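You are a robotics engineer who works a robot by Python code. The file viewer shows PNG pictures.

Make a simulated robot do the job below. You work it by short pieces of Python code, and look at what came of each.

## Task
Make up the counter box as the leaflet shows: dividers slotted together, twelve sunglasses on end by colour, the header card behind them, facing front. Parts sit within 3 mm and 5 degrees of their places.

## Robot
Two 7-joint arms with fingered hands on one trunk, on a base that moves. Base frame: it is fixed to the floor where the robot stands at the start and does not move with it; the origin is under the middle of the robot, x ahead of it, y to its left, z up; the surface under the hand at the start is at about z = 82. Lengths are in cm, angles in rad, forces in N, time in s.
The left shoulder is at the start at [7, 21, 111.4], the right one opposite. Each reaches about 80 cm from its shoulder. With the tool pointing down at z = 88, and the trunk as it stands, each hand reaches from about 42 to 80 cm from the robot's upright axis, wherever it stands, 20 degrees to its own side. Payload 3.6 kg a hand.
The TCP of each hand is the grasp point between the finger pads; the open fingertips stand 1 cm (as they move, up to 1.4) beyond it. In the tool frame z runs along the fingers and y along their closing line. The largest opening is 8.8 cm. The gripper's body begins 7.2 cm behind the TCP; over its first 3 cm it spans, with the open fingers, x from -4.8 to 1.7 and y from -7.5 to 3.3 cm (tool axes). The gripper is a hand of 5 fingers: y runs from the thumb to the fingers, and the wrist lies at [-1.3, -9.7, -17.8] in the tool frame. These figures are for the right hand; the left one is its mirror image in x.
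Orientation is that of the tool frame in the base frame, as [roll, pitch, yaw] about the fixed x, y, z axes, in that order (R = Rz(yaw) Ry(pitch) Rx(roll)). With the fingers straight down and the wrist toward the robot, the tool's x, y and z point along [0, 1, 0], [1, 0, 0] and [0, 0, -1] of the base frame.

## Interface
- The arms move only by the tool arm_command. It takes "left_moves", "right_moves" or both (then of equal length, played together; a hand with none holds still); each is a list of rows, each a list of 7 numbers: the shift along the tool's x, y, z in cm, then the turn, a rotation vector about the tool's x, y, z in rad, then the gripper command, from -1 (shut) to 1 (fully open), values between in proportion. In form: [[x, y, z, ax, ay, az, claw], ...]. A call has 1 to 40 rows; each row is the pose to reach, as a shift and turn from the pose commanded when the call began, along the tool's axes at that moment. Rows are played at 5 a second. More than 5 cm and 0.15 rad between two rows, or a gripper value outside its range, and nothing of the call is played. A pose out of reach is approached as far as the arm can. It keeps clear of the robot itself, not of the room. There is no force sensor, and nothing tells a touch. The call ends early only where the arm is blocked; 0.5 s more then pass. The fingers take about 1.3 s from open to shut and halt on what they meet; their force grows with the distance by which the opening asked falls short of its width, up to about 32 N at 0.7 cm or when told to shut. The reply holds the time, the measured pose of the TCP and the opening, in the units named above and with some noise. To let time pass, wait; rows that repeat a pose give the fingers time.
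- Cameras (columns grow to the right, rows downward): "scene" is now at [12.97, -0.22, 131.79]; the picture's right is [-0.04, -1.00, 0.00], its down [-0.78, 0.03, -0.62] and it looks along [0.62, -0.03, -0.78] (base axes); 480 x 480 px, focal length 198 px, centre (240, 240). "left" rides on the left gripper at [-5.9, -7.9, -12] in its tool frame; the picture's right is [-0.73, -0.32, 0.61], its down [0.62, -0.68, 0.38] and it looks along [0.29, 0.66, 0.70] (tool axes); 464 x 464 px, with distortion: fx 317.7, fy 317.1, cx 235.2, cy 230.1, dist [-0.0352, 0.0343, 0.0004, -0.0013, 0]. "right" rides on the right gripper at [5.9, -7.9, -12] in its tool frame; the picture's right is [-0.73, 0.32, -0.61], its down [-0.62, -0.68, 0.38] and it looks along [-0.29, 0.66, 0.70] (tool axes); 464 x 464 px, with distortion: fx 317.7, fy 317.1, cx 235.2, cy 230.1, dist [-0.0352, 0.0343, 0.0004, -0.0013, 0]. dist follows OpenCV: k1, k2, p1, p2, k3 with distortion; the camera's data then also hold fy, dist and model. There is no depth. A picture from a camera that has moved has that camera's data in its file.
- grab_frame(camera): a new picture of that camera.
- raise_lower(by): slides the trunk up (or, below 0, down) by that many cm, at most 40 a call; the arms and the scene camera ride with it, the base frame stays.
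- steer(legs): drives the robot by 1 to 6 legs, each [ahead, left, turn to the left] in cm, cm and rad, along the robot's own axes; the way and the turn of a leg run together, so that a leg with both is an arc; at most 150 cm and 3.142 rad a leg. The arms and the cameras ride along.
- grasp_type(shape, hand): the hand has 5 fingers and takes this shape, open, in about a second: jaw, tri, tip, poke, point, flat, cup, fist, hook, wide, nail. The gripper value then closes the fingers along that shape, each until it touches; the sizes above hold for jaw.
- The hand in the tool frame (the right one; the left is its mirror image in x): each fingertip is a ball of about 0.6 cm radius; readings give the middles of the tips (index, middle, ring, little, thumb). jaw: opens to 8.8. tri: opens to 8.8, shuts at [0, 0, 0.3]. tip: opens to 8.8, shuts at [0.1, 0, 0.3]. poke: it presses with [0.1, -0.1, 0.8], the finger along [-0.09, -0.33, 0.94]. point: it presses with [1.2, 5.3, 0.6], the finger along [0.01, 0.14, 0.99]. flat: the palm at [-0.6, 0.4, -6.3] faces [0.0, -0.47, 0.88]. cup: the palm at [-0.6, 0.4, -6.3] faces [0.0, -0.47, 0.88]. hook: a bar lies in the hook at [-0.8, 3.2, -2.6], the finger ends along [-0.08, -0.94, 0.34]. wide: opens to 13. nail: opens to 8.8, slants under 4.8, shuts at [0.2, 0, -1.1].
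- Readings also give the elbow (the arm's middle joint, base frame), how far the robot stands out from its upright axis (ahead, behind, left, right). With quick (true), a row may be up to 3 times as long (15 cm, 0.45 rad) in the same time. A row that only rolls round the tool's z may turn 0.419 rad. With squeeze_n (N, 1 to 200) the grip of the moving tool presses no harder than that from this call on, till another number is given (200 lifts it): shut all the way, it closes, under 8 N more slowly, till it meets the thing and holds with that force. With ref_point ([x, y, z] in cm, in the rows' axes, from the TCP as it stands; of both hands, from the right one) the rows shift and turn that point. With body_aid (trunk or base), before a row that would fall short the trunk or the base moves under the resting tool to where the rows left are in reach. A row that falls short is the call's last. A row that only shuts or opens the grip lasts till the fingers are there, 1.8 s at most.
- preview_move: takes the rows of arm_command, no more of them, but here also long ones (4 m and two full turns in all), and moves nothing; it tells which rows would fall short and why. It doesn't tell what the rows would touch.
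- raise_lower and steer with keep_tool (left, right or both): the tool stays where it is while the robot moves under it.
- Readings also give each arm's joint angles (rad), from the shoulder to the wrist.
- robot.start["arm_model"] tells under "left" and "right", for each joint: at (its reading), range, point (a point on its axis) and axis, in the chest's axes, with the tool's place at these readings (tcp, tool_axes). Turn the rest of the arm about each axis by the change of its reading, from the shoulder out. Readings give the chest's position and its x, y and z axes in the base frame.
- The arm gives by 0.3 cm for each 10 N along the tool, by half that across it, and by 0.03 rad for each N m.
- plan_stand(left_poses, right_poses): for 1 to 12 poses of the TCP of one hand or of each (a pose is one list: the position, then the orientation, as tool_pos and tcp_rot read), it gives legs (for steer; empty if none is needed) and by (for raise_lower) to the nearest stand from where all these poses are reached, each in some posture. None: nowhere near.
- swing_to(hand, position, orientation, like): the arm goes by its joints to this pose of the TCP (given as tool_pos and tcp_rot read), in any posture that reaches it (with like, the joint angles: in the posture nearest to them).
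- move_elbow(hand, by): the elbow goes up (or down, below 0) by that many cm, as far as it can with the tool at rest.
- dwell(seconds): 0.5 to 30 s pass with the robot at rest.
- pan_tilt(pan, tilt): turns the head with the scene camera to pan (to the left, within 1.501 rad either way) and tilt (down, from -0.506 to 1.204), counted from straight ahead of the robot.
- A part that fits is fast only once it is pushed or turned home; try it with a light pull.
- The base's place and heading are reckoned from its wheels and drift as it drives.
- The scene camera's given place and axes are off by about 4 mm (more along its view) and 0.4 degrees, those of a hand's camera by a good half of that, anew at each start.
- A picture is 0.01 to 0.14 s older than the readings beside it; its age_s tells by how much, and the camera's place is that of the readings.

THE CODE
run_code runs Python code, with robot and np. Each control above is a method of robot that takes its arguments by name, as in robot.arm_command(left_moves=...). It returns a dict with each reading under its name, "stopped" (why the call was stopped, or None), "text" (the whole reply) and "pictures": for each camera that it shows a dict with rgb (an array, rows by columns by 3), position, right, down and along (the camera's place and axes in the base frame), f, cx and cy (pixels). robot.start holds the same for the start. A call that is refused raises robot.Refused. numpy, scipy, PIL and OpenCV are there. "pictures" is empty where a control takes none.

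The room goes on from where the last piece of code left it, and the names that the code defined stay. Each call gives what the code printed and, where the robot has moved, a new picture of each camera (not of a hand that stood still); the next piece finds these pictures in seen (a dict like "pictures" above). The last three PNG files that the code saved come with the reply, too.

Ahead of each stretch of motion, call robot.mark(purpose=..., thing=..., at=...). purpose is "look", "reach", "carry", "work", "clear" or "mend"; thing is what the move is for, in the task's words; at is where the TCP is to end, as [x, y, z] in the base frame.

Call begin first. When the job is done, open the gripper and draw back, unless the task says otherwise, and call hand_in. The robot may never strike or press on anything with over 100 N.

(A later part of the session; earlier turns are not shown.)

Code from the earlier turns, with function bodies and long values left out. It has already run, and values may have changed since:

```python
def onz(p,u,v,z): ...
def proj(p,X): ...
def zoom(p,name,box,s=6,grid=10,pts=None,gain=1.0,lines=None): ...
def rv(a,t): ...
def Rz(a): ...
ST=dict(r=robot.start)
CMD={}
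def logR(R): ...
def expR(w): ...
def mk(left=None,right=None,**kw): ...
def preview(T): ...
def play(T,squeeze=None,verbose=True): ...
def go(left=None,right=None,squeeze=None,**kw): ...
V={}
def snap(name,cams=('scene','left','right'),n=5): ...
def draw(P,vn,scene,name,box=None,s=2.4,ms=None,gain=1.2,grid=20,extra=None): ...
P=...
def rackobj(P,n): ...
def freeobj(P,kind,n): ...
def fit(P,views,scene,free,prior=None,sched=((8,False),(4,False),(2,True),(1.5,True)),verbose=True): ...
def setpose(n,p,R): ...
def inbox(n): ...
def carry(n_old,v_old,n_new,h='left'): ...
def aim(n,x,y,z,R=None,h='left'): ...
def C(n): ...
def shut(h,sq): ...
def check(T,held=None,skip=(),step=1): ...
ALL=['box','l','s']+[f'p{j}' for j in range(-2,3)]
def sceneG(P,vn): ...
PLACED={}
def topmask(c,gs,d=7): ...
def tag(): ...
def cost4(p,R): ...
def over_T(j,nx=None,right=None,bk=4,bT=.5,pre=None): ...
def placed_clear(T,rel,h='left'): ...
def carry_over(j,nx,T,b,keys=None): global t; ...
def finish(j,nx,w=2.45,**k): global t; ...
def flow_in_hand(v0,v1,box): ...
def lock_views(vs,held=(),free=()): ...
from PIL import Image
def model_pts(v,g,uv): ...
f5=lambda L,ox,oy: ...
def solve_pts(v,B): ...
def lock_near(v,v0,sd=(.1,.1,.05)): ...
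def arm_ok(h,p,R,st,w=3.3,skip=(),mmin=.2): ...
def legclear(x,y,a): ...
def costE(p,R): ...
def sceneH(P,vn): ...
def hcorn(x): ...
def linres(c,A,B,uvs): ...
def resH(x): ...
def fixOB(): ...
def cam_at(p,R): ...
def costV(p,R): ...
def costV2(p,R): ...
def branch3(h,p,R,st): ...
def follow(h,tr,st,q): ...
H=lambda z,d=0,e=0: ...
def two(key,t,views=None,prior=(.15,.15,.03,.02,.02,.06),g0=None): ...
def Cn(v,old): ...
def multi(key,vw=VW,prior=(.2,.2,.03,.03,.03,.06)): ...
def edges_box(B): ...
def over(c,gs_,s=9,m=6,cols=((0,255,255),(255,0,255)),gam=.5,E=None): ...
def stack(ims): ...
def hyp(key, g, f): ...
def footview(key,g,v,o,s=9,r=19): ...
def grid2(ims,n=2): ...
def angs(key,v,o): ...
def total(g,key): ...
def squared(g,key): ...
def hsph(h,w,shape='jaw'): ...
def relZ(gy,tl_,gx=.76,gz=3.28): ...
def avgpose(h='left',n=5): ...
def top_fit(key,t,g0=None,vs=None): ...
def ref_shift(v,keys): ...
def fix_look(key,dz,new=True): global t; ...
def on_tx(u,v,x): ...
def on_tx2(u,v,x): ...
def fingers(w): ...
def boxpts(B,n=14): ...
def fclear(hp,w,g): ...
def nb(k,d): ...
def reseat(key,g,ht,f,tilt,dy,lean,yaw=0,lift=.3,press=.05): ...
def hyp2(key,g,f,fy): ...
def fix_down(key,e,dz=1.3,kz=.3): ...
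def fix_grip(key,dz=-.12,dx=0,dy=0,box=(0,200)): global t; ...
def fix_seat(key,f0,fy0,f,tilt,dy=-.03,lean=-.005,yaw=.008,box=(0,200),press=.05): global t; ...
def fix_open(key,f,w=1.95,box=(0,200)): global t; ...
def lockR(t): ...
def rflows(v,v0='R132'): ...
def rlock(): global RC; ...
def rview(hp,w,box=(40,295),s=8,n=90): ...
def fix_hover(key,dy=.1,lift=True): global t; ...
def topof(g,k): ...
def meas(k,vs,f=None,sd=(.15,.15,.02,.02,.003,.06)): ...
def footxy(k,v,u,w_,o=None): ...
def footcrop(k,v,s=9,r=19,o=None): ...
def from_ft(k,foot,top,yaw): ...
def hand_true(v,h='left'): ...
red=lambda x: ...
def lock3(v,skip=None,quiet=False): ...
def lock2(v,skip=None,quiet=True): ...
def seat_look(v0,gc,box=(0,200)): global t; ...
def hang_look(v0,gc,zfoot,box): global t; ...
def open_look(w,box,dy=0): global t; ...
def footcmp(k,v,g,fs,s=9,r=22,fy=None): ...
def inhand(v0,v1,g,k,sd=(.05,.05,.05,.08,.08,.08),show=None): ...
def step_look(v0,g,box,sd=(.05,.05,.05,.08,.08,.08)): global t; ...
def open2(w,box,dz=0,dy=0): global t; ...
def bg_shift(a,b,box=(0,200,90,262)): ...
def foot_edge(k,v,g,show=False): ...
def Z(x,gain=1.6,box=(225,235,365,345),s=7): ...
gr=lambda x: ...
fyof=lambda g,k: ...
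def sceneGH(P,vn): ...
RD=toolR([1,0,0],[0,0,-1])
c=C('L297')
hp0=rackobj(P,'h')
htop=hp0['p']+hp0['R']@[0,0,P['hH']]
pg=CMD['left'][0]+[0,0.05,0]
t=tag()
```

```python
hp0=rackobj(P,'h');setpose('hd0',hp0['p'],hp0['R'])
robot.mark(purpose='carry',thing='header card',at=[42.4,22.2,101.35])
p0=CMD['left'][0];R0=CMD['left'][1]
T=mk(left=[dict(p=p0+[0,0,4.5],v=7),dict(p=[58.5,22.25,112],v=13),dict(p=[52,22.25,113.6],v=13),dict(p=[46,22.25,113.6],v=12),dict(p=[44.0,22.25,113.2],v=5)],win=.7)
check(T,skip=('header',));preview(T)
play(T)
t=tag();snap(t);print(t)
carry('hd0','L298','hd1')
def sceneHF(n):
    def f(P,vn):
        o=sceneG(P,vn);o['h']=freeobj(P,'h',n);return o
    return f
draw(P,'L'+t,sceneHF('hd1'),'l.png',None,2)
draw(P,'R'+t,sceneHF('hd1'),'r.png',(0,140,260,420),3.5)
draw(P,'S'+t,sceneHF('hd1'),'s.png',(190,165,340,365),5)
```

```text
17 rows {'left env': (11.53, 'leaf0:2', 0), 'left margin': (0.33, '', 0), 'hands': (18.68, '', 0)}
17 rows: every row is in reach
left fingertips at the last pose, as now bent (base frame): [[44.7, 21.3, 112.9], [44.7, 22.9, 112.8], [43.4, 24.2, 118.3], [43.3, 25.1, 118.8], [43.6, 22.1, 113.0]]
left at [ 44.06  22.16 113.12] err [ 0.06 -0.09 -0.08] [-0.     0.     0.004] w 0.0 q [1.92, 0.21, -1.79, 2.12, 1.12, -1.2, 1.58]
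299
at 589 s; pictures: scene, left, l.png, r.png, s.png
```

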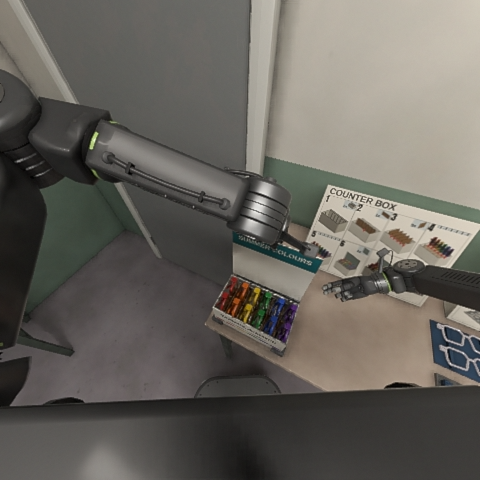

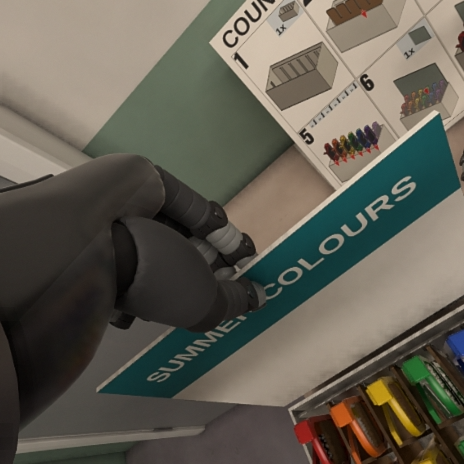

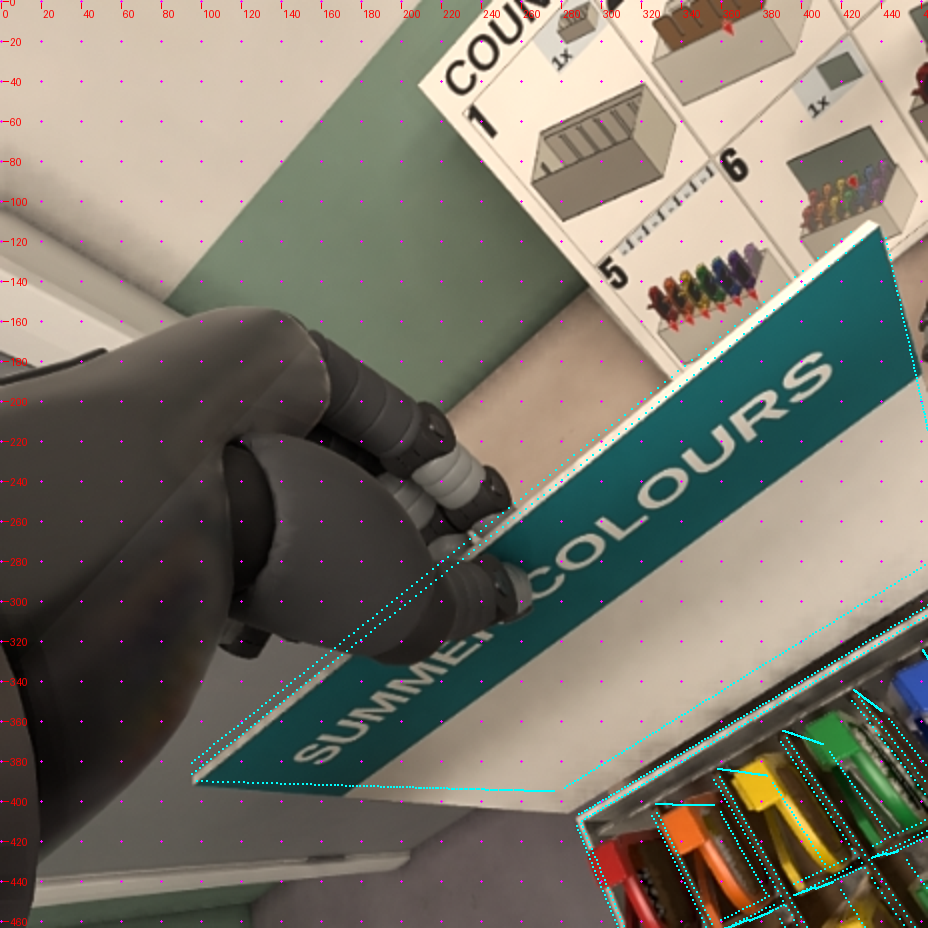

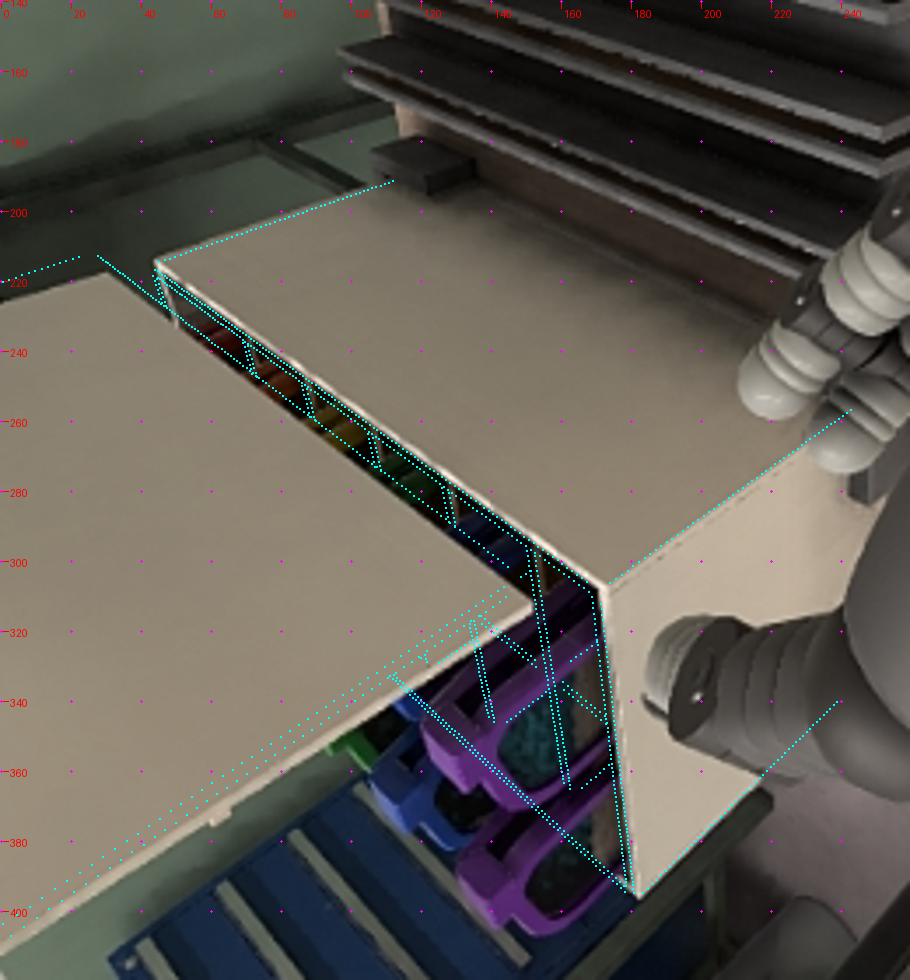

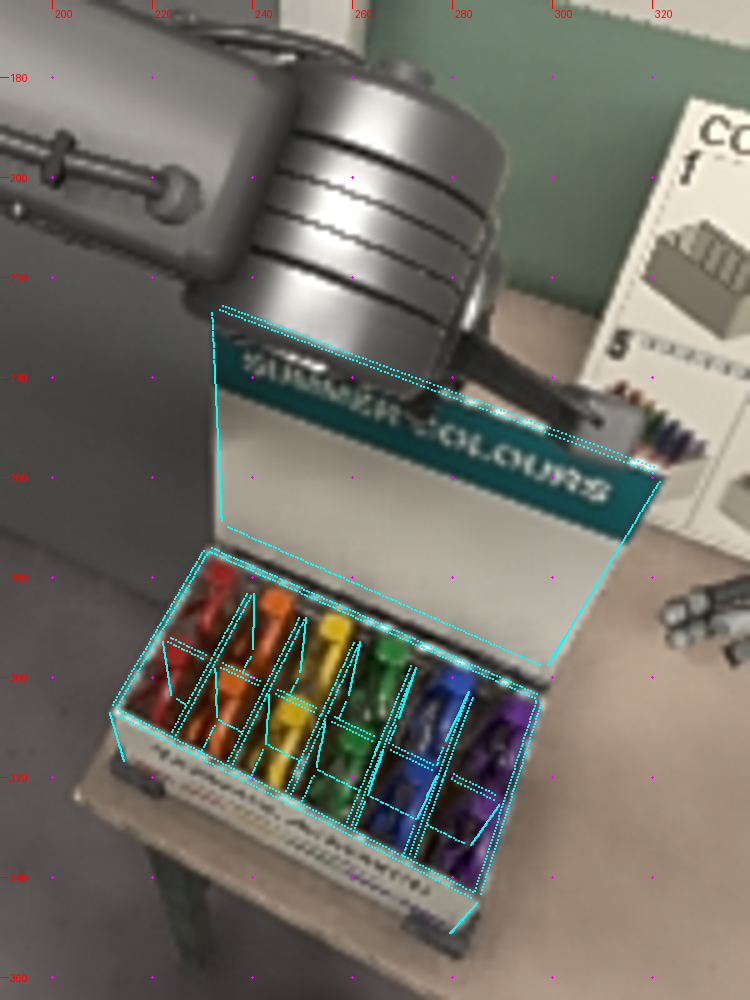

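```python
zoom(C('R299'),'a.png',(0,290,190,420),5,gain=1.3)
zoom(C('L299'),'b.png',(260,280,464,464),5,gain=1.3)
zoom(C('R299'),'c.png',(0,195,80,255),10,gain=1.3)
print({k:round(float(P[k]),3) for k in P if k[0]=='b' or k in('zs','zr','xg')})
```

```text
{'bA': 11.801, 'bB': 21.877, 'bt': 0.3, 'bz': 92.611, 'bzf': 82.3, 'bzp': 91.75, 'bxp': 4.97, 'bx': 37.141, 'by': 22.047, 'bw': 0.005, 'xg': -0.364, 'zs': 82.42, 'bx0': 37.549, 'by0': 20.209}
at 589 s; pictures: a.png, b.png, c.png
```

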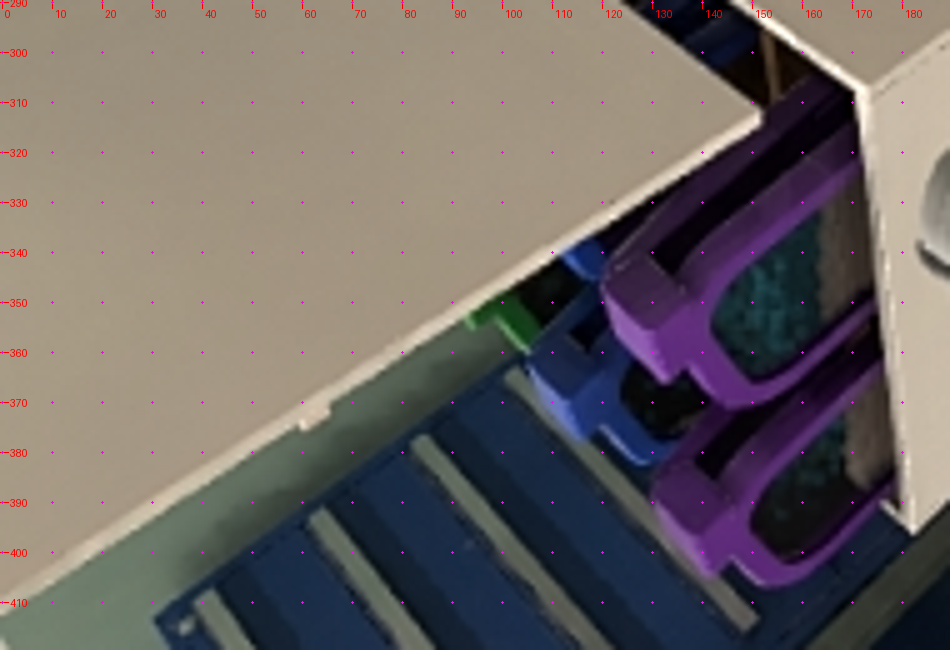

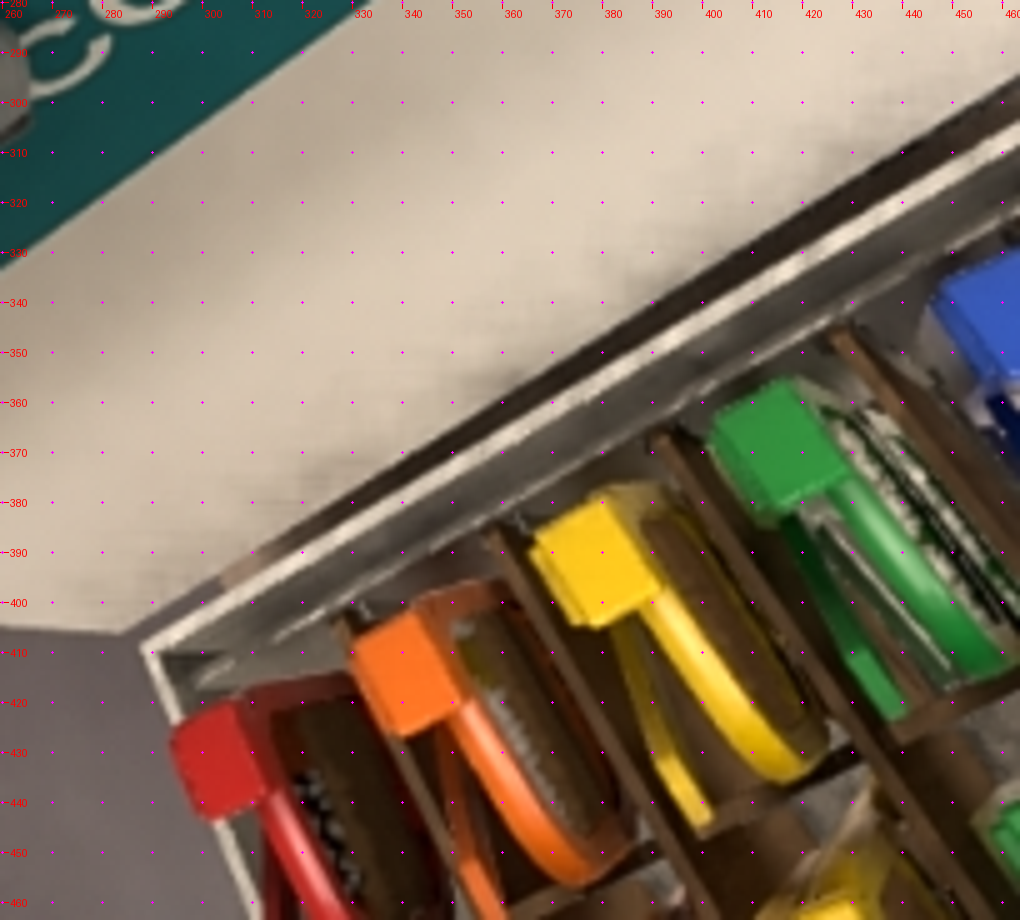

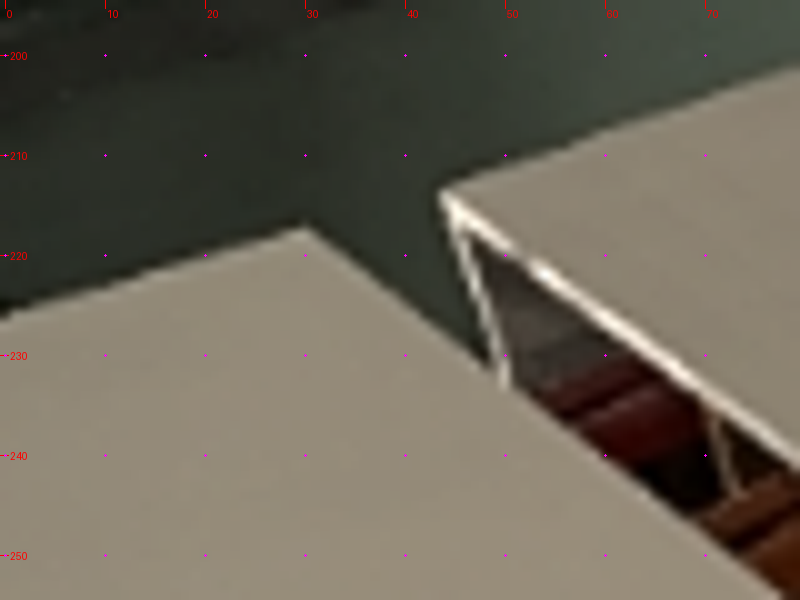

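```python
from scipy.optimize import least_squares
def hpt(n,a,b,c,P=P):
    p=np.array([P[n+'_'+k] for k in 'xyz']);R=expR([P[n+'_'+k] for k in 'abc']);return p+R@[a*.15,b*P['hL']/2,c*P['hH']]
def hinit(n,obs):
    ks=[n+'_'+k for k in 'xyzabc'];x0=np.array([P[k] for k in ks])
    def f(x):
        Q=dict(P);Q.update(zip(ks,x));return np.r_[np.concatenate([proj(C(v),hpt(n,*abc,P=Q))-uv for v,abc,uv in obs]),(x-x0)*.1]
    r=least_squares(f,x0);P.update(zip(ks,r.x));print(r.fun[:-6].round(1))
def hrep(n):
    p,R=inbox(n);print(n,'bottom mid',p.round(2),'rot',logR(R).round(4),'corners L',(p+R@[0,P['hL']/2,0]).round(2),'R',(p+R@[0,-P['hL']/2,0]).round(2),'top',(p+R@[0,0,P['hH']]).round(2))
for i in range(6): P[f'R299_{i}']=P[f'R296_{i}']
hinit('hd1',[('L299',(-1,1,0),(284,406)),('L299',(-1,1,1),(97,391)),('L299',(-1,-1,1),(439.5,113.5)),('R299',(1,1,0),(30,217.2)),('R299',(1,-1,0),(151,311.5))]);hrep('hd1')
def hfit(n,t,free=(),cams='LRS',sched=((4,True),(3,True),(1.5,True),(1.5,True))):
    pr={f'R{t}_{i}':(0,.15 if i<3 else .004) for i in range(6)};pr.update({f'L{t}_{i}':(0,.12 if i<3 else .003) for i in range(6)})
    pr.update({'hL':(20.85,.15),'hH':(20.1,.15)})
    fit(P,{c_+t:['box','h'] for c_ in cams},sceneHF(n),[n+'_'+k for k in 'xyzabc']+list(free),pr,sched=sched);hrep(n)
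    for c_ in cams: print(c_,np.round([P[f'{c_}{t}_{i}'] for i in range(6)],3))
for cam,v in (('L','L299'),('R','R299'),('S','S299')): V[v]['mask']=topmask(C(v),PLACED.values())
hfit('hd1','299',['hL','hH'])
draw(P,'L299',sceneHF('hd1'),'l.png',(260,280,464,464),5)
draw(P,'R299',sceneHF('hd1'),'r.png',(0,180,220,420),4.5)
draw(P,'L299',sceneHF('hd1'),'l2.png',(80,100,464,420),2.7)
```

```text
[ 0.2 -0.8 -2.1 -0.1  0.   0.1  1.3  0.8  1.6 -0.4]
hd1 bottom mid [ 6.160e+00 -8.000e-02  9.395e+01] rot [-0.0016  0.0376  0.0054] corners L [ 6.1  10.32 93.94] R [  6.21 -10.49  93.97] top [ 6.9200e+00 -5.0000e-02  1.1417e+02]
{'L299': (238, 0.08), 'R299': (83, 0.13), 'S299': (27, 0.09)}
hd1_x=43.352(0.019) hd1_y=22.054(0.051) hd1_z=93.995(0.060) hd1_a=-0.004(0.004) hd1_b=0.041(0.003) hd1_c=0.016(0.002) hL=21.074(0.076) hH=20.074(0.096)
hd1 bottom mid [ 6.210e+00 -3.000e-02  9.399e+01] rot [-0.004   0.041   0.0111] corners L [ 6.09 10.51 93.95] R [  6.33 -10.56  94.03] top [7.0300e+00 6.0000e-02 1.1405e+02]
L [-0.053 -0.015  0.032 -0.    -0.001 -0.   ]
R [-0.048  0.024  0.14  -0.    -0.001 -0.002]
S [-0.026 -0.011  0.009  0.001 -0.003  0.   ]
at 589 s; pictures: l.png, r.png, l2.png
```

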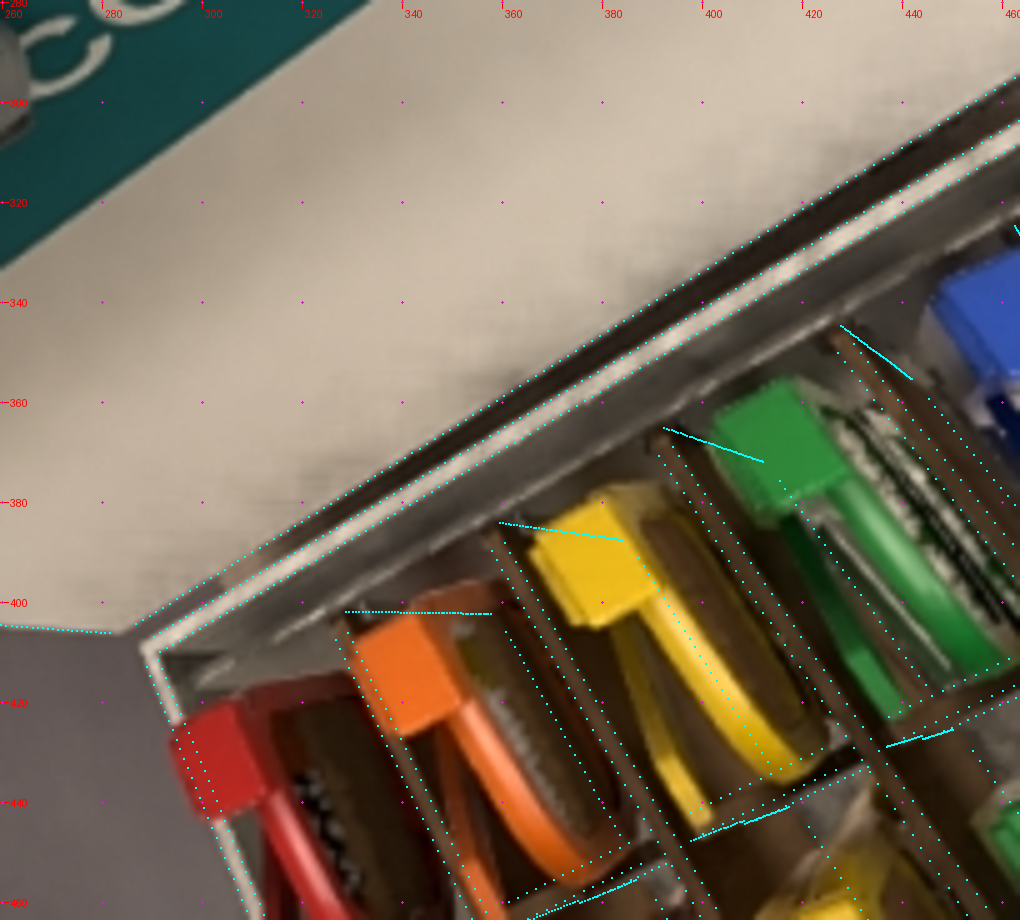

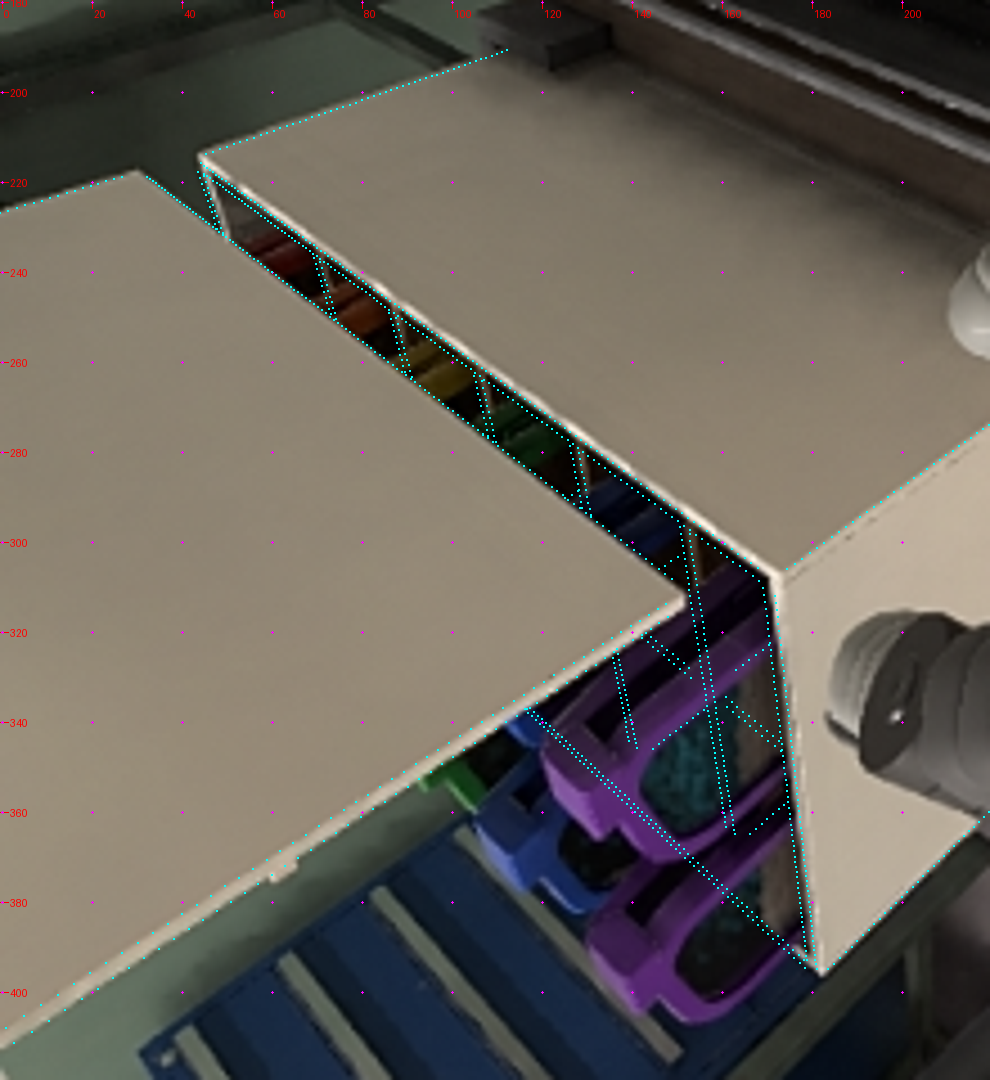

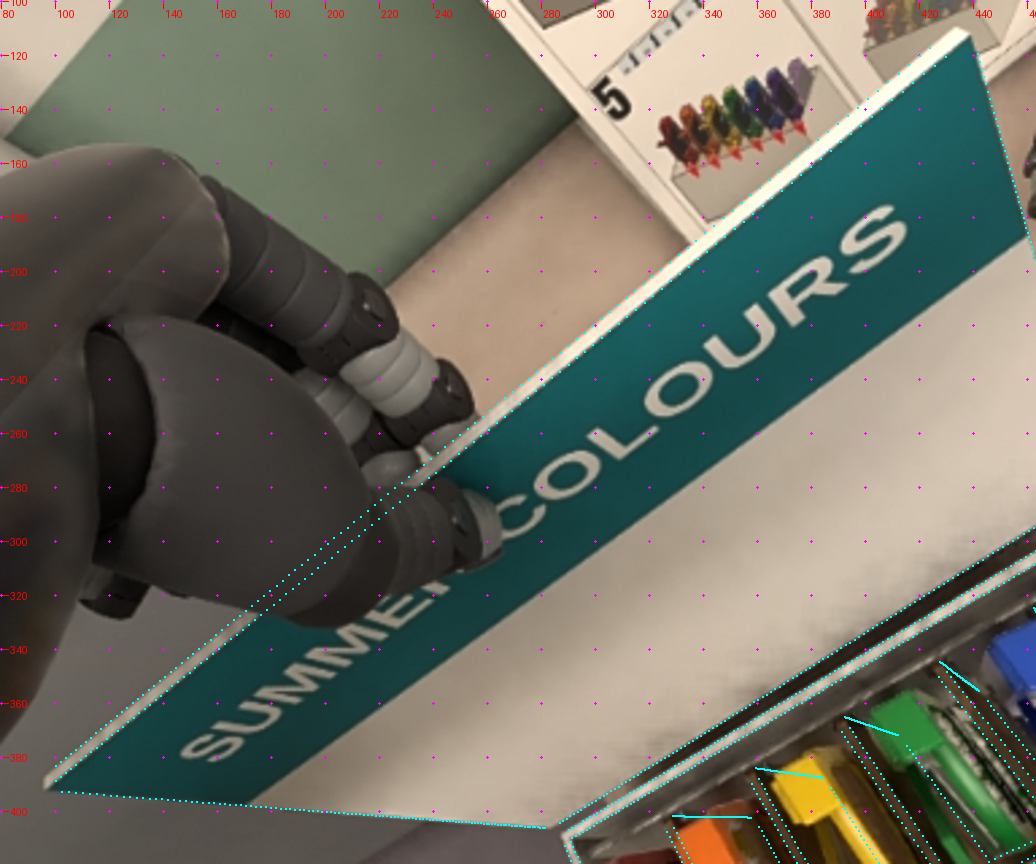

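```python
Qb=Rz(P['bw']);ob_=np.array([P['bx'],P['by'],0])
for k_,g_ in PLACED.items():
    if k_[1]!='back': continue
    X=np.array([(x,y,z) for x in(0,2.2) for y in(2.4,3.2,6.9) for z in(0,4.4)])@g_[1].T+g_[0]
    X=(X-ob_)@Qb
    print(k_,[ (X[i].round(2).tolist()) for i in range(len(X)) if X[i,0]>3])
```

```text
('orange', 'back') [[4.19, 4.12, 91.86], [4.13, 4.12, 92.66], [3.86, 4.11, 96.35], [4.12, 6.32, 91.86], [4.06, 6.32, 92.66], [3.78, 6.3, 96.35]]
('yellow', 'back') [[4.24, 0.47, 91.85], [4.19, 0.47, 92.65], [3.95, 0.46, 96.34], [4.15, 2.66, 91.85], [4.1, 2.66, 92.65], [3.86, 2.66, 96.34]]
('green', 'back') [[4.25, -2.91, 91.79], [4.22, -2.91, 92.59], [4.11, -2.9, 96.29], [4.2, -0.71, 91.79], [4.17, -0.71, 92.59], [4.06, -0.7, 96.29]]
('blue', 'back') [[4.19, -6.87, 91.83], [4.17, -6.86, 92.63], [4.04, -6.84, 96.33], [4.35, -4.67, 91.82], [4.32, -4.67, 92.62], [4.19, -4.64, 96.32]]
('purple', 'back') [[4.07, -10.45, 91.82], [4.03, -10.45, 92.62], [3.86, -10.44, 96.32], [4.22, -8.25, 91.83], [4.19, -8.25, 92.63], [4.01, -8.25, 96.32]]
('red', 'back') [[4.21, 7.85, 91.81], [4.18, 7.86, 92.61], [4.03, 7.91, 96.31], [4.32, 10.04, 91.79], [4.29, 10.05, 92.58], [4.14, 10.11, 96.28]]
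at 589 s; pictures: none, as the robot has not moved
```

```python
w_=aim('hd1',5.35,0,93.1,R=Qb@rv([0,1,0],.012));print(w_['p']-CMD['left'][0],logR(w_['R']@CMD['left'][1].T))
go(left=[dict(**w_,T=1.0)],win=.4)
t=tag();snap(t);print(t)
carry('hd1','L299','hd2');hrep('hd2')
def hprep(t):
    for i in range(6): P[f'R{t}_{i}']=P[f'R299_{i}']
    for c_ in 'LRS': V[c_+t]['mask']=topmask(C(c_+t),PLACED.values())
hprep(t)
draw(P,'L'+t,sceneHF('hd2'),'l.png',(260,280,464,464),5)
draw(P,'R'+t,sceneHF('hd2'),'r.png',(0,180,220,420),4.5)
```

```text
[-1.41604566 -0.06163625 -0.88312392] [ 0.0041119  -0.02901054 -0.01108448]
left at [ 42.71  22.06 112.26] err [ 0.13 -0.13 -0.06] [ 0.002  0.002 -0.004] w 0.0 q [1.91, 0.22, -1.8, 2.19, 1.04, -1.22, 1.63]
300
hd2 bottom mid [ 5.38  0.   93.12] rot [ 0.002  0.014 -0.008] corners L [ 5.46 10.54 93.14] R [  5.29 -10.54  93.1 ] top [ 5.6600e+00 -4.0000e-02  1.1319e+02]
at 591 s; pictures: scene, left, l.png, r.png
```

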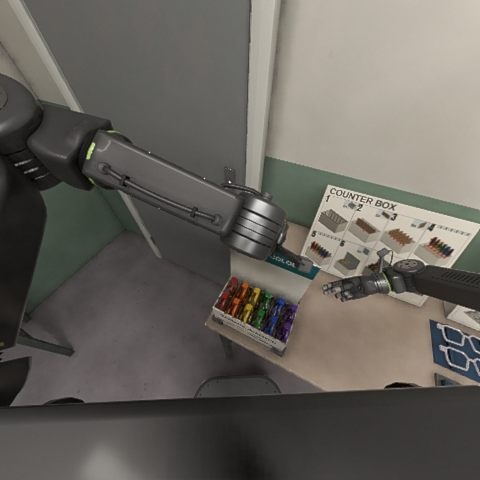

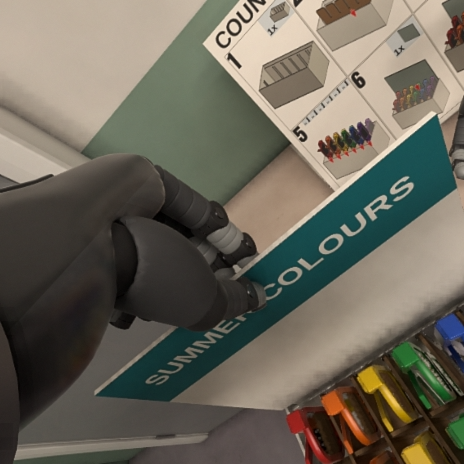

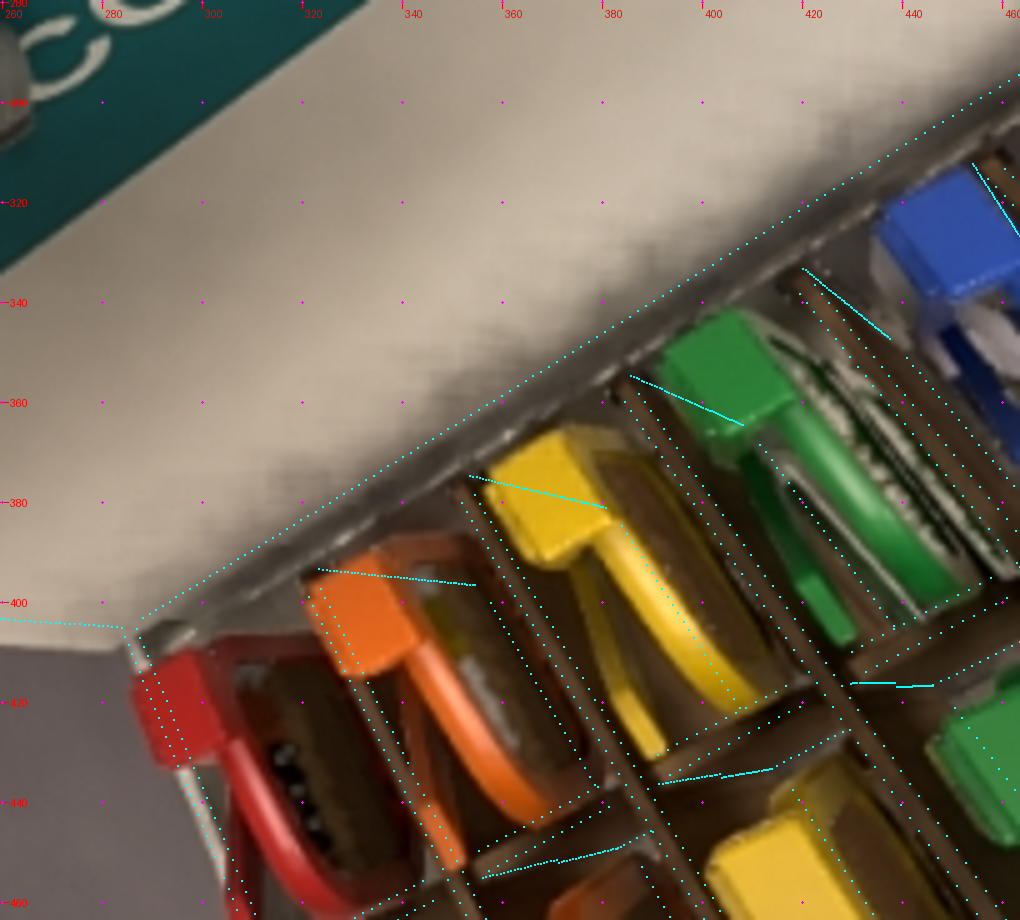

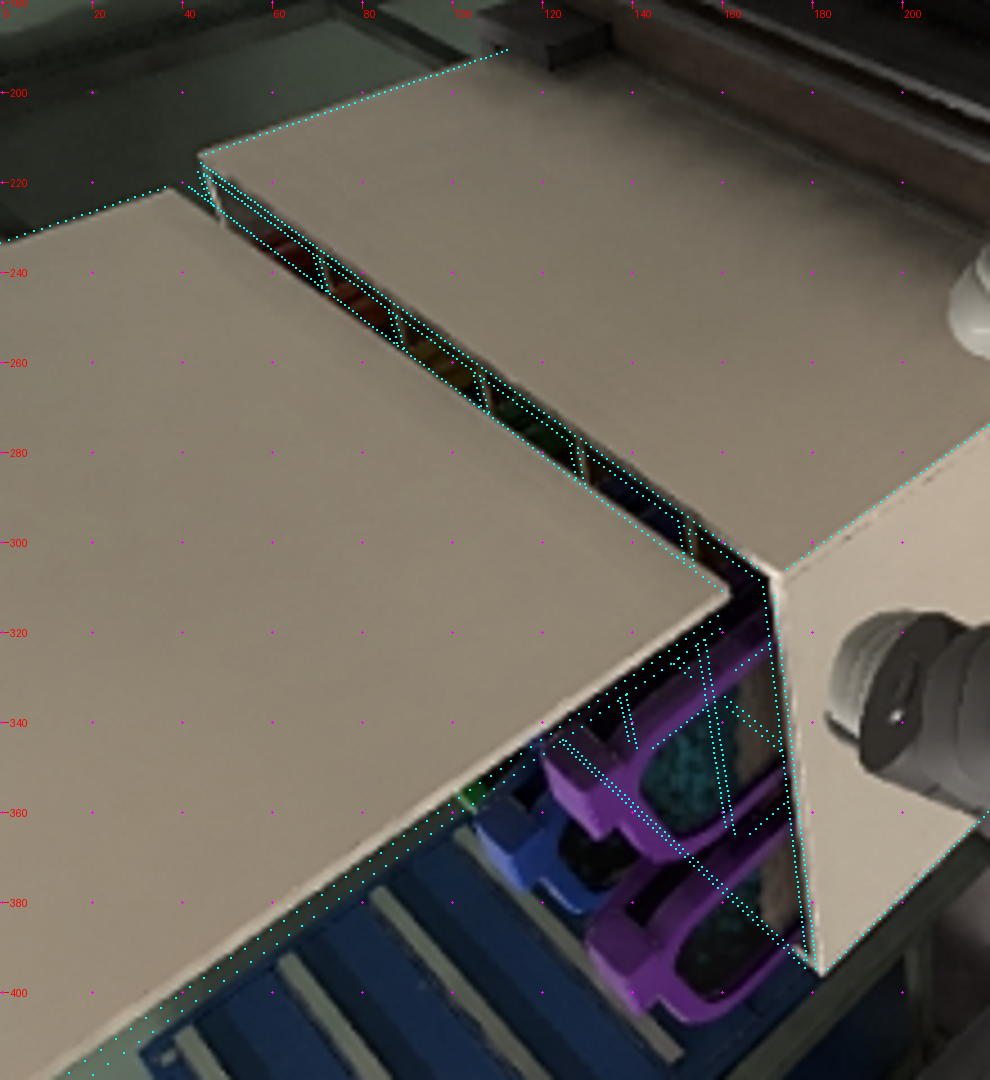

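```python
hinit('hd2',[('L300',(-1,1,0),(283.5,409.5)),('L300',(-1,1,1),(95,395.5)),('L300',(-1,-1,1),(437,114)),('R300',(1,1,0),(38,221)),('R300',(1,-1,0),(161.5,310.8))]);hrep('hd2')
hfit('hd2','300',[])
draw(P,'L300',sceneHF('hd2'),'l.png',(265,380,345,464),11)
draw(P,'R300',sceneHF('hd2'),'r.png',(130,280,200,340),13)
draw(P,'R300',sceneHF('hd2'),'r2.png',(15,195,85,255),13)
```

```text
[-0.4 -0.3  0.7 -0.  -0.   0.1 -0.2  0.8 -0.6  0.1]
hd2 bottom mid [ 5.28  0.27 93.22] rot [0.0111 0.0204 0.0096] corners L [ 5.18 10.81 93.34] R [  5.38 -10.27  93.1 ] top [5.7000e+00 5.0000e-02 1.1329e+02]
{'L300': (135, 0.17), 'R300': (69, 0.1), 'S300': (12, 0.16)}
hd2_x=42.497(0.097) hd2_y=22.375(0.084) hd2_z=93.296(0.088) hd2_a=0.018(0.003) hd2_b=0.020(0.003) hd2_c=0.016(0.003)
hd2 bottom mid [ 5.36  0.3  93.3 ] rot [0.018  0.0197 0.0109] corners L [ 5.24 10.83 93.49] R [  5.47 -10.24  93.11] top [ 5.7600e+00 -6.0000e-02  1.1336e+02]
L [ 0.027 -0.065 -0.004  0.002  0.001  0.   ]
R [-0.143  0.064  0.061 -0.002 -0.002 -0.   ]
S [-0.018 -0.01   0.007  0.001 -0.002  0.   ]
at 591 s; pictures: l.png, r.png, r2.png
```

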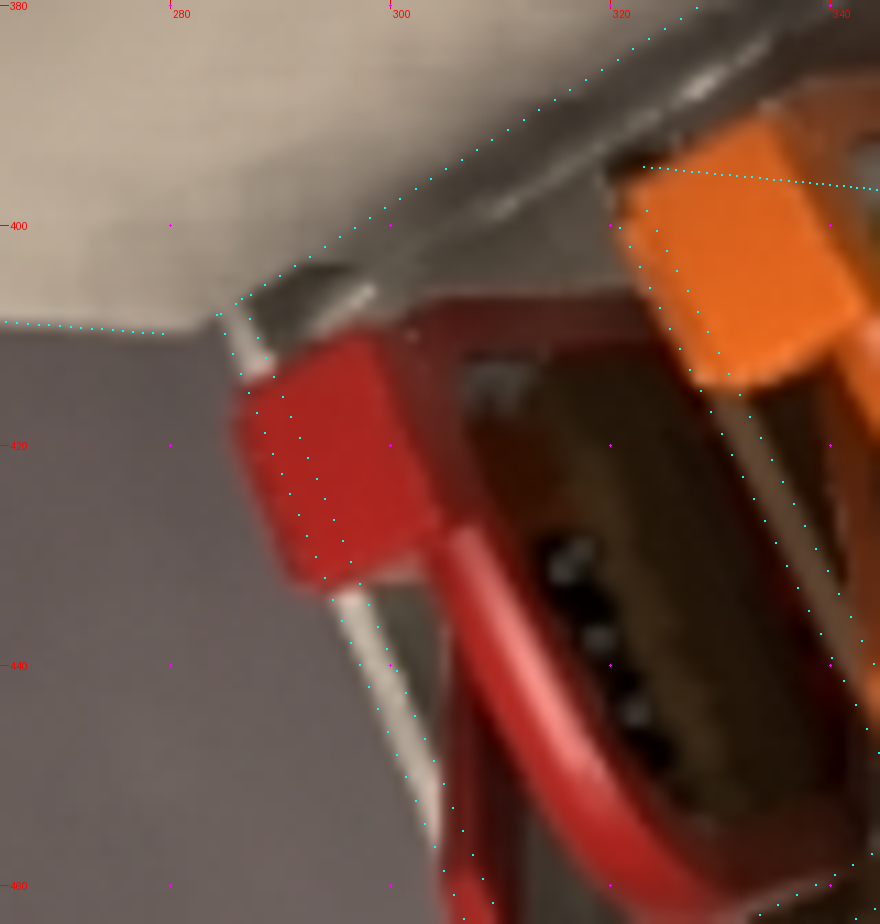

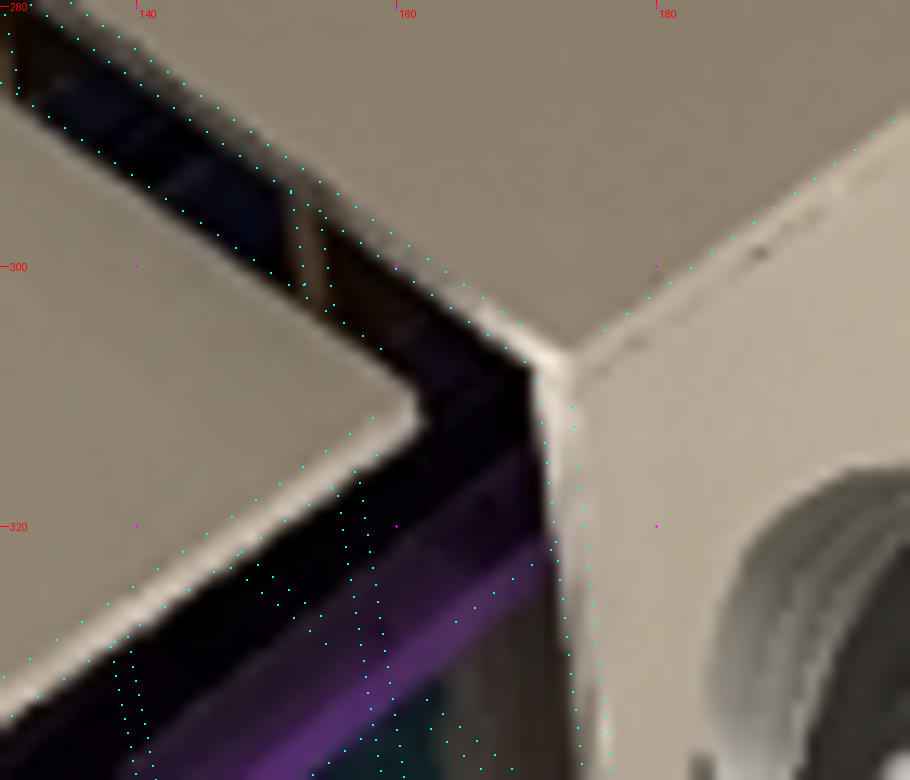

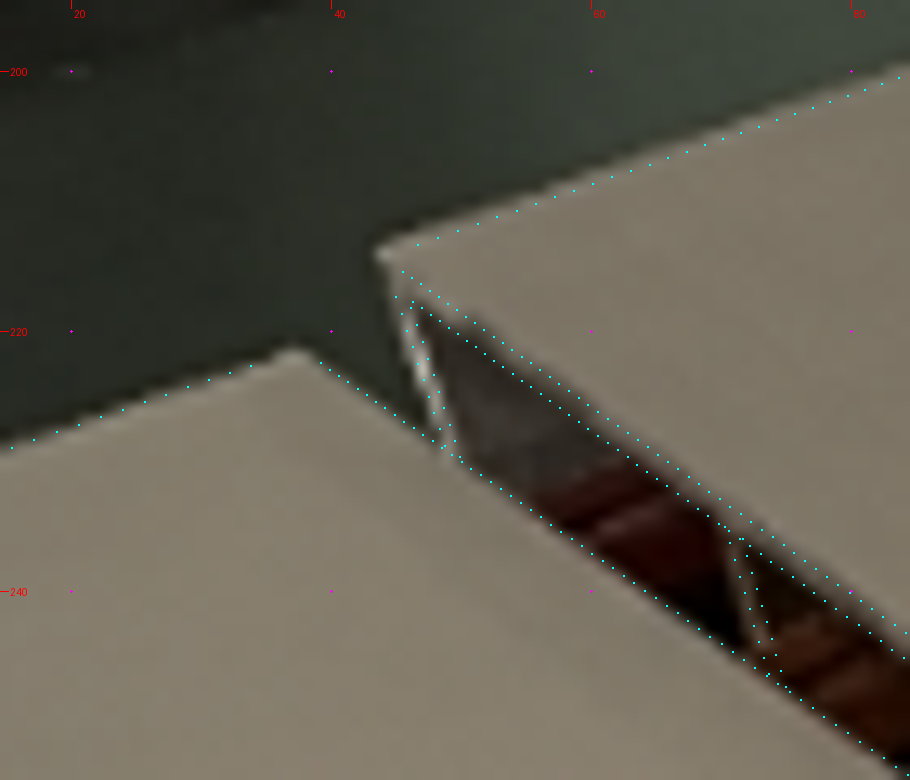

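```python
ims=[]
for i in range(3):
    t=tag();snap(t,('left','right'),n=3);print(t,ST['r'].get('time'))
ts_=['300','301','302','303']
rows=[]
for t in ts_:
    a=Image.fromarray(np.clip(C('L'+t)['rgb']*1.3,0,255).astype('uint8')).crop((270,395,305,420)).resize((350,250),Image.BICUBIC)
    b=Image.fromarray(np.clip(C('R'+t)['rgb']*1.3,0,255).astype('uint8')).crop((145,298,180,323)).resize((350,250),Image.BICUBIC)
    c=Image.fromarray(np.clip(C('L'+t)['rgb']*1.3,0,255).astype('uint8')).crop((85,380,120,405)).resize((350,250),Image.BICUBIC)
    rows.append(np.hstack([np.array(x) for x in (a,b,c)]))
Image.fromarray(np.vstack(rows)).save('a.png')
```

```text
301 None
302 None
303 None
at 591 s; pictures: a.png
```

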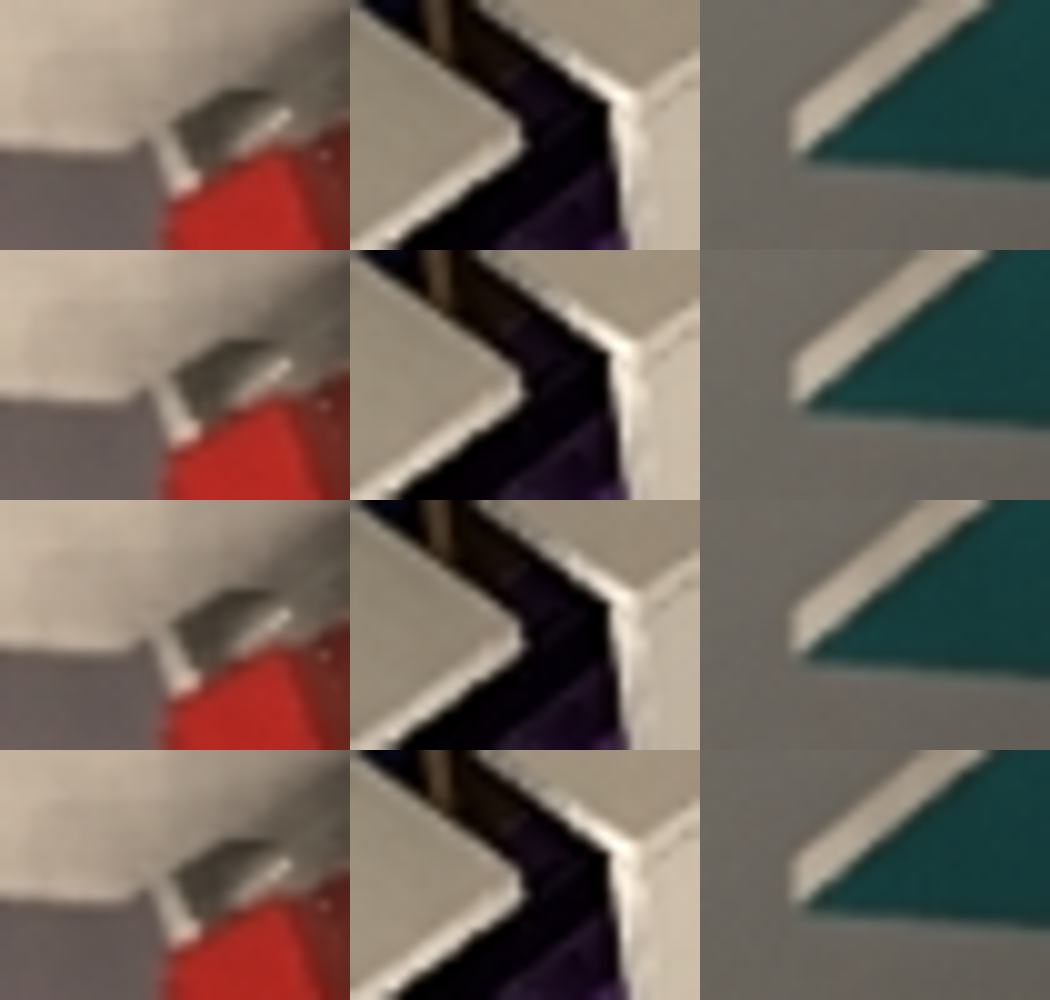

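```python
c=dict(C('R299'));c['rgb']=(V['R299']['rgb']+V['R296']['rgb'])/2
zoom(c,'a.png',(160,295,190,325),30,grid=2,gain=1.0)
zoom(c,'b.png',(34,204,64,234),30,grid=2,gain=1.2)
zoom(c,'c.png',(166,378,196,408),30,grid=2,gain=1.0)
```

```text
at 591 s; pictures: a.png, b.png, c.png
```

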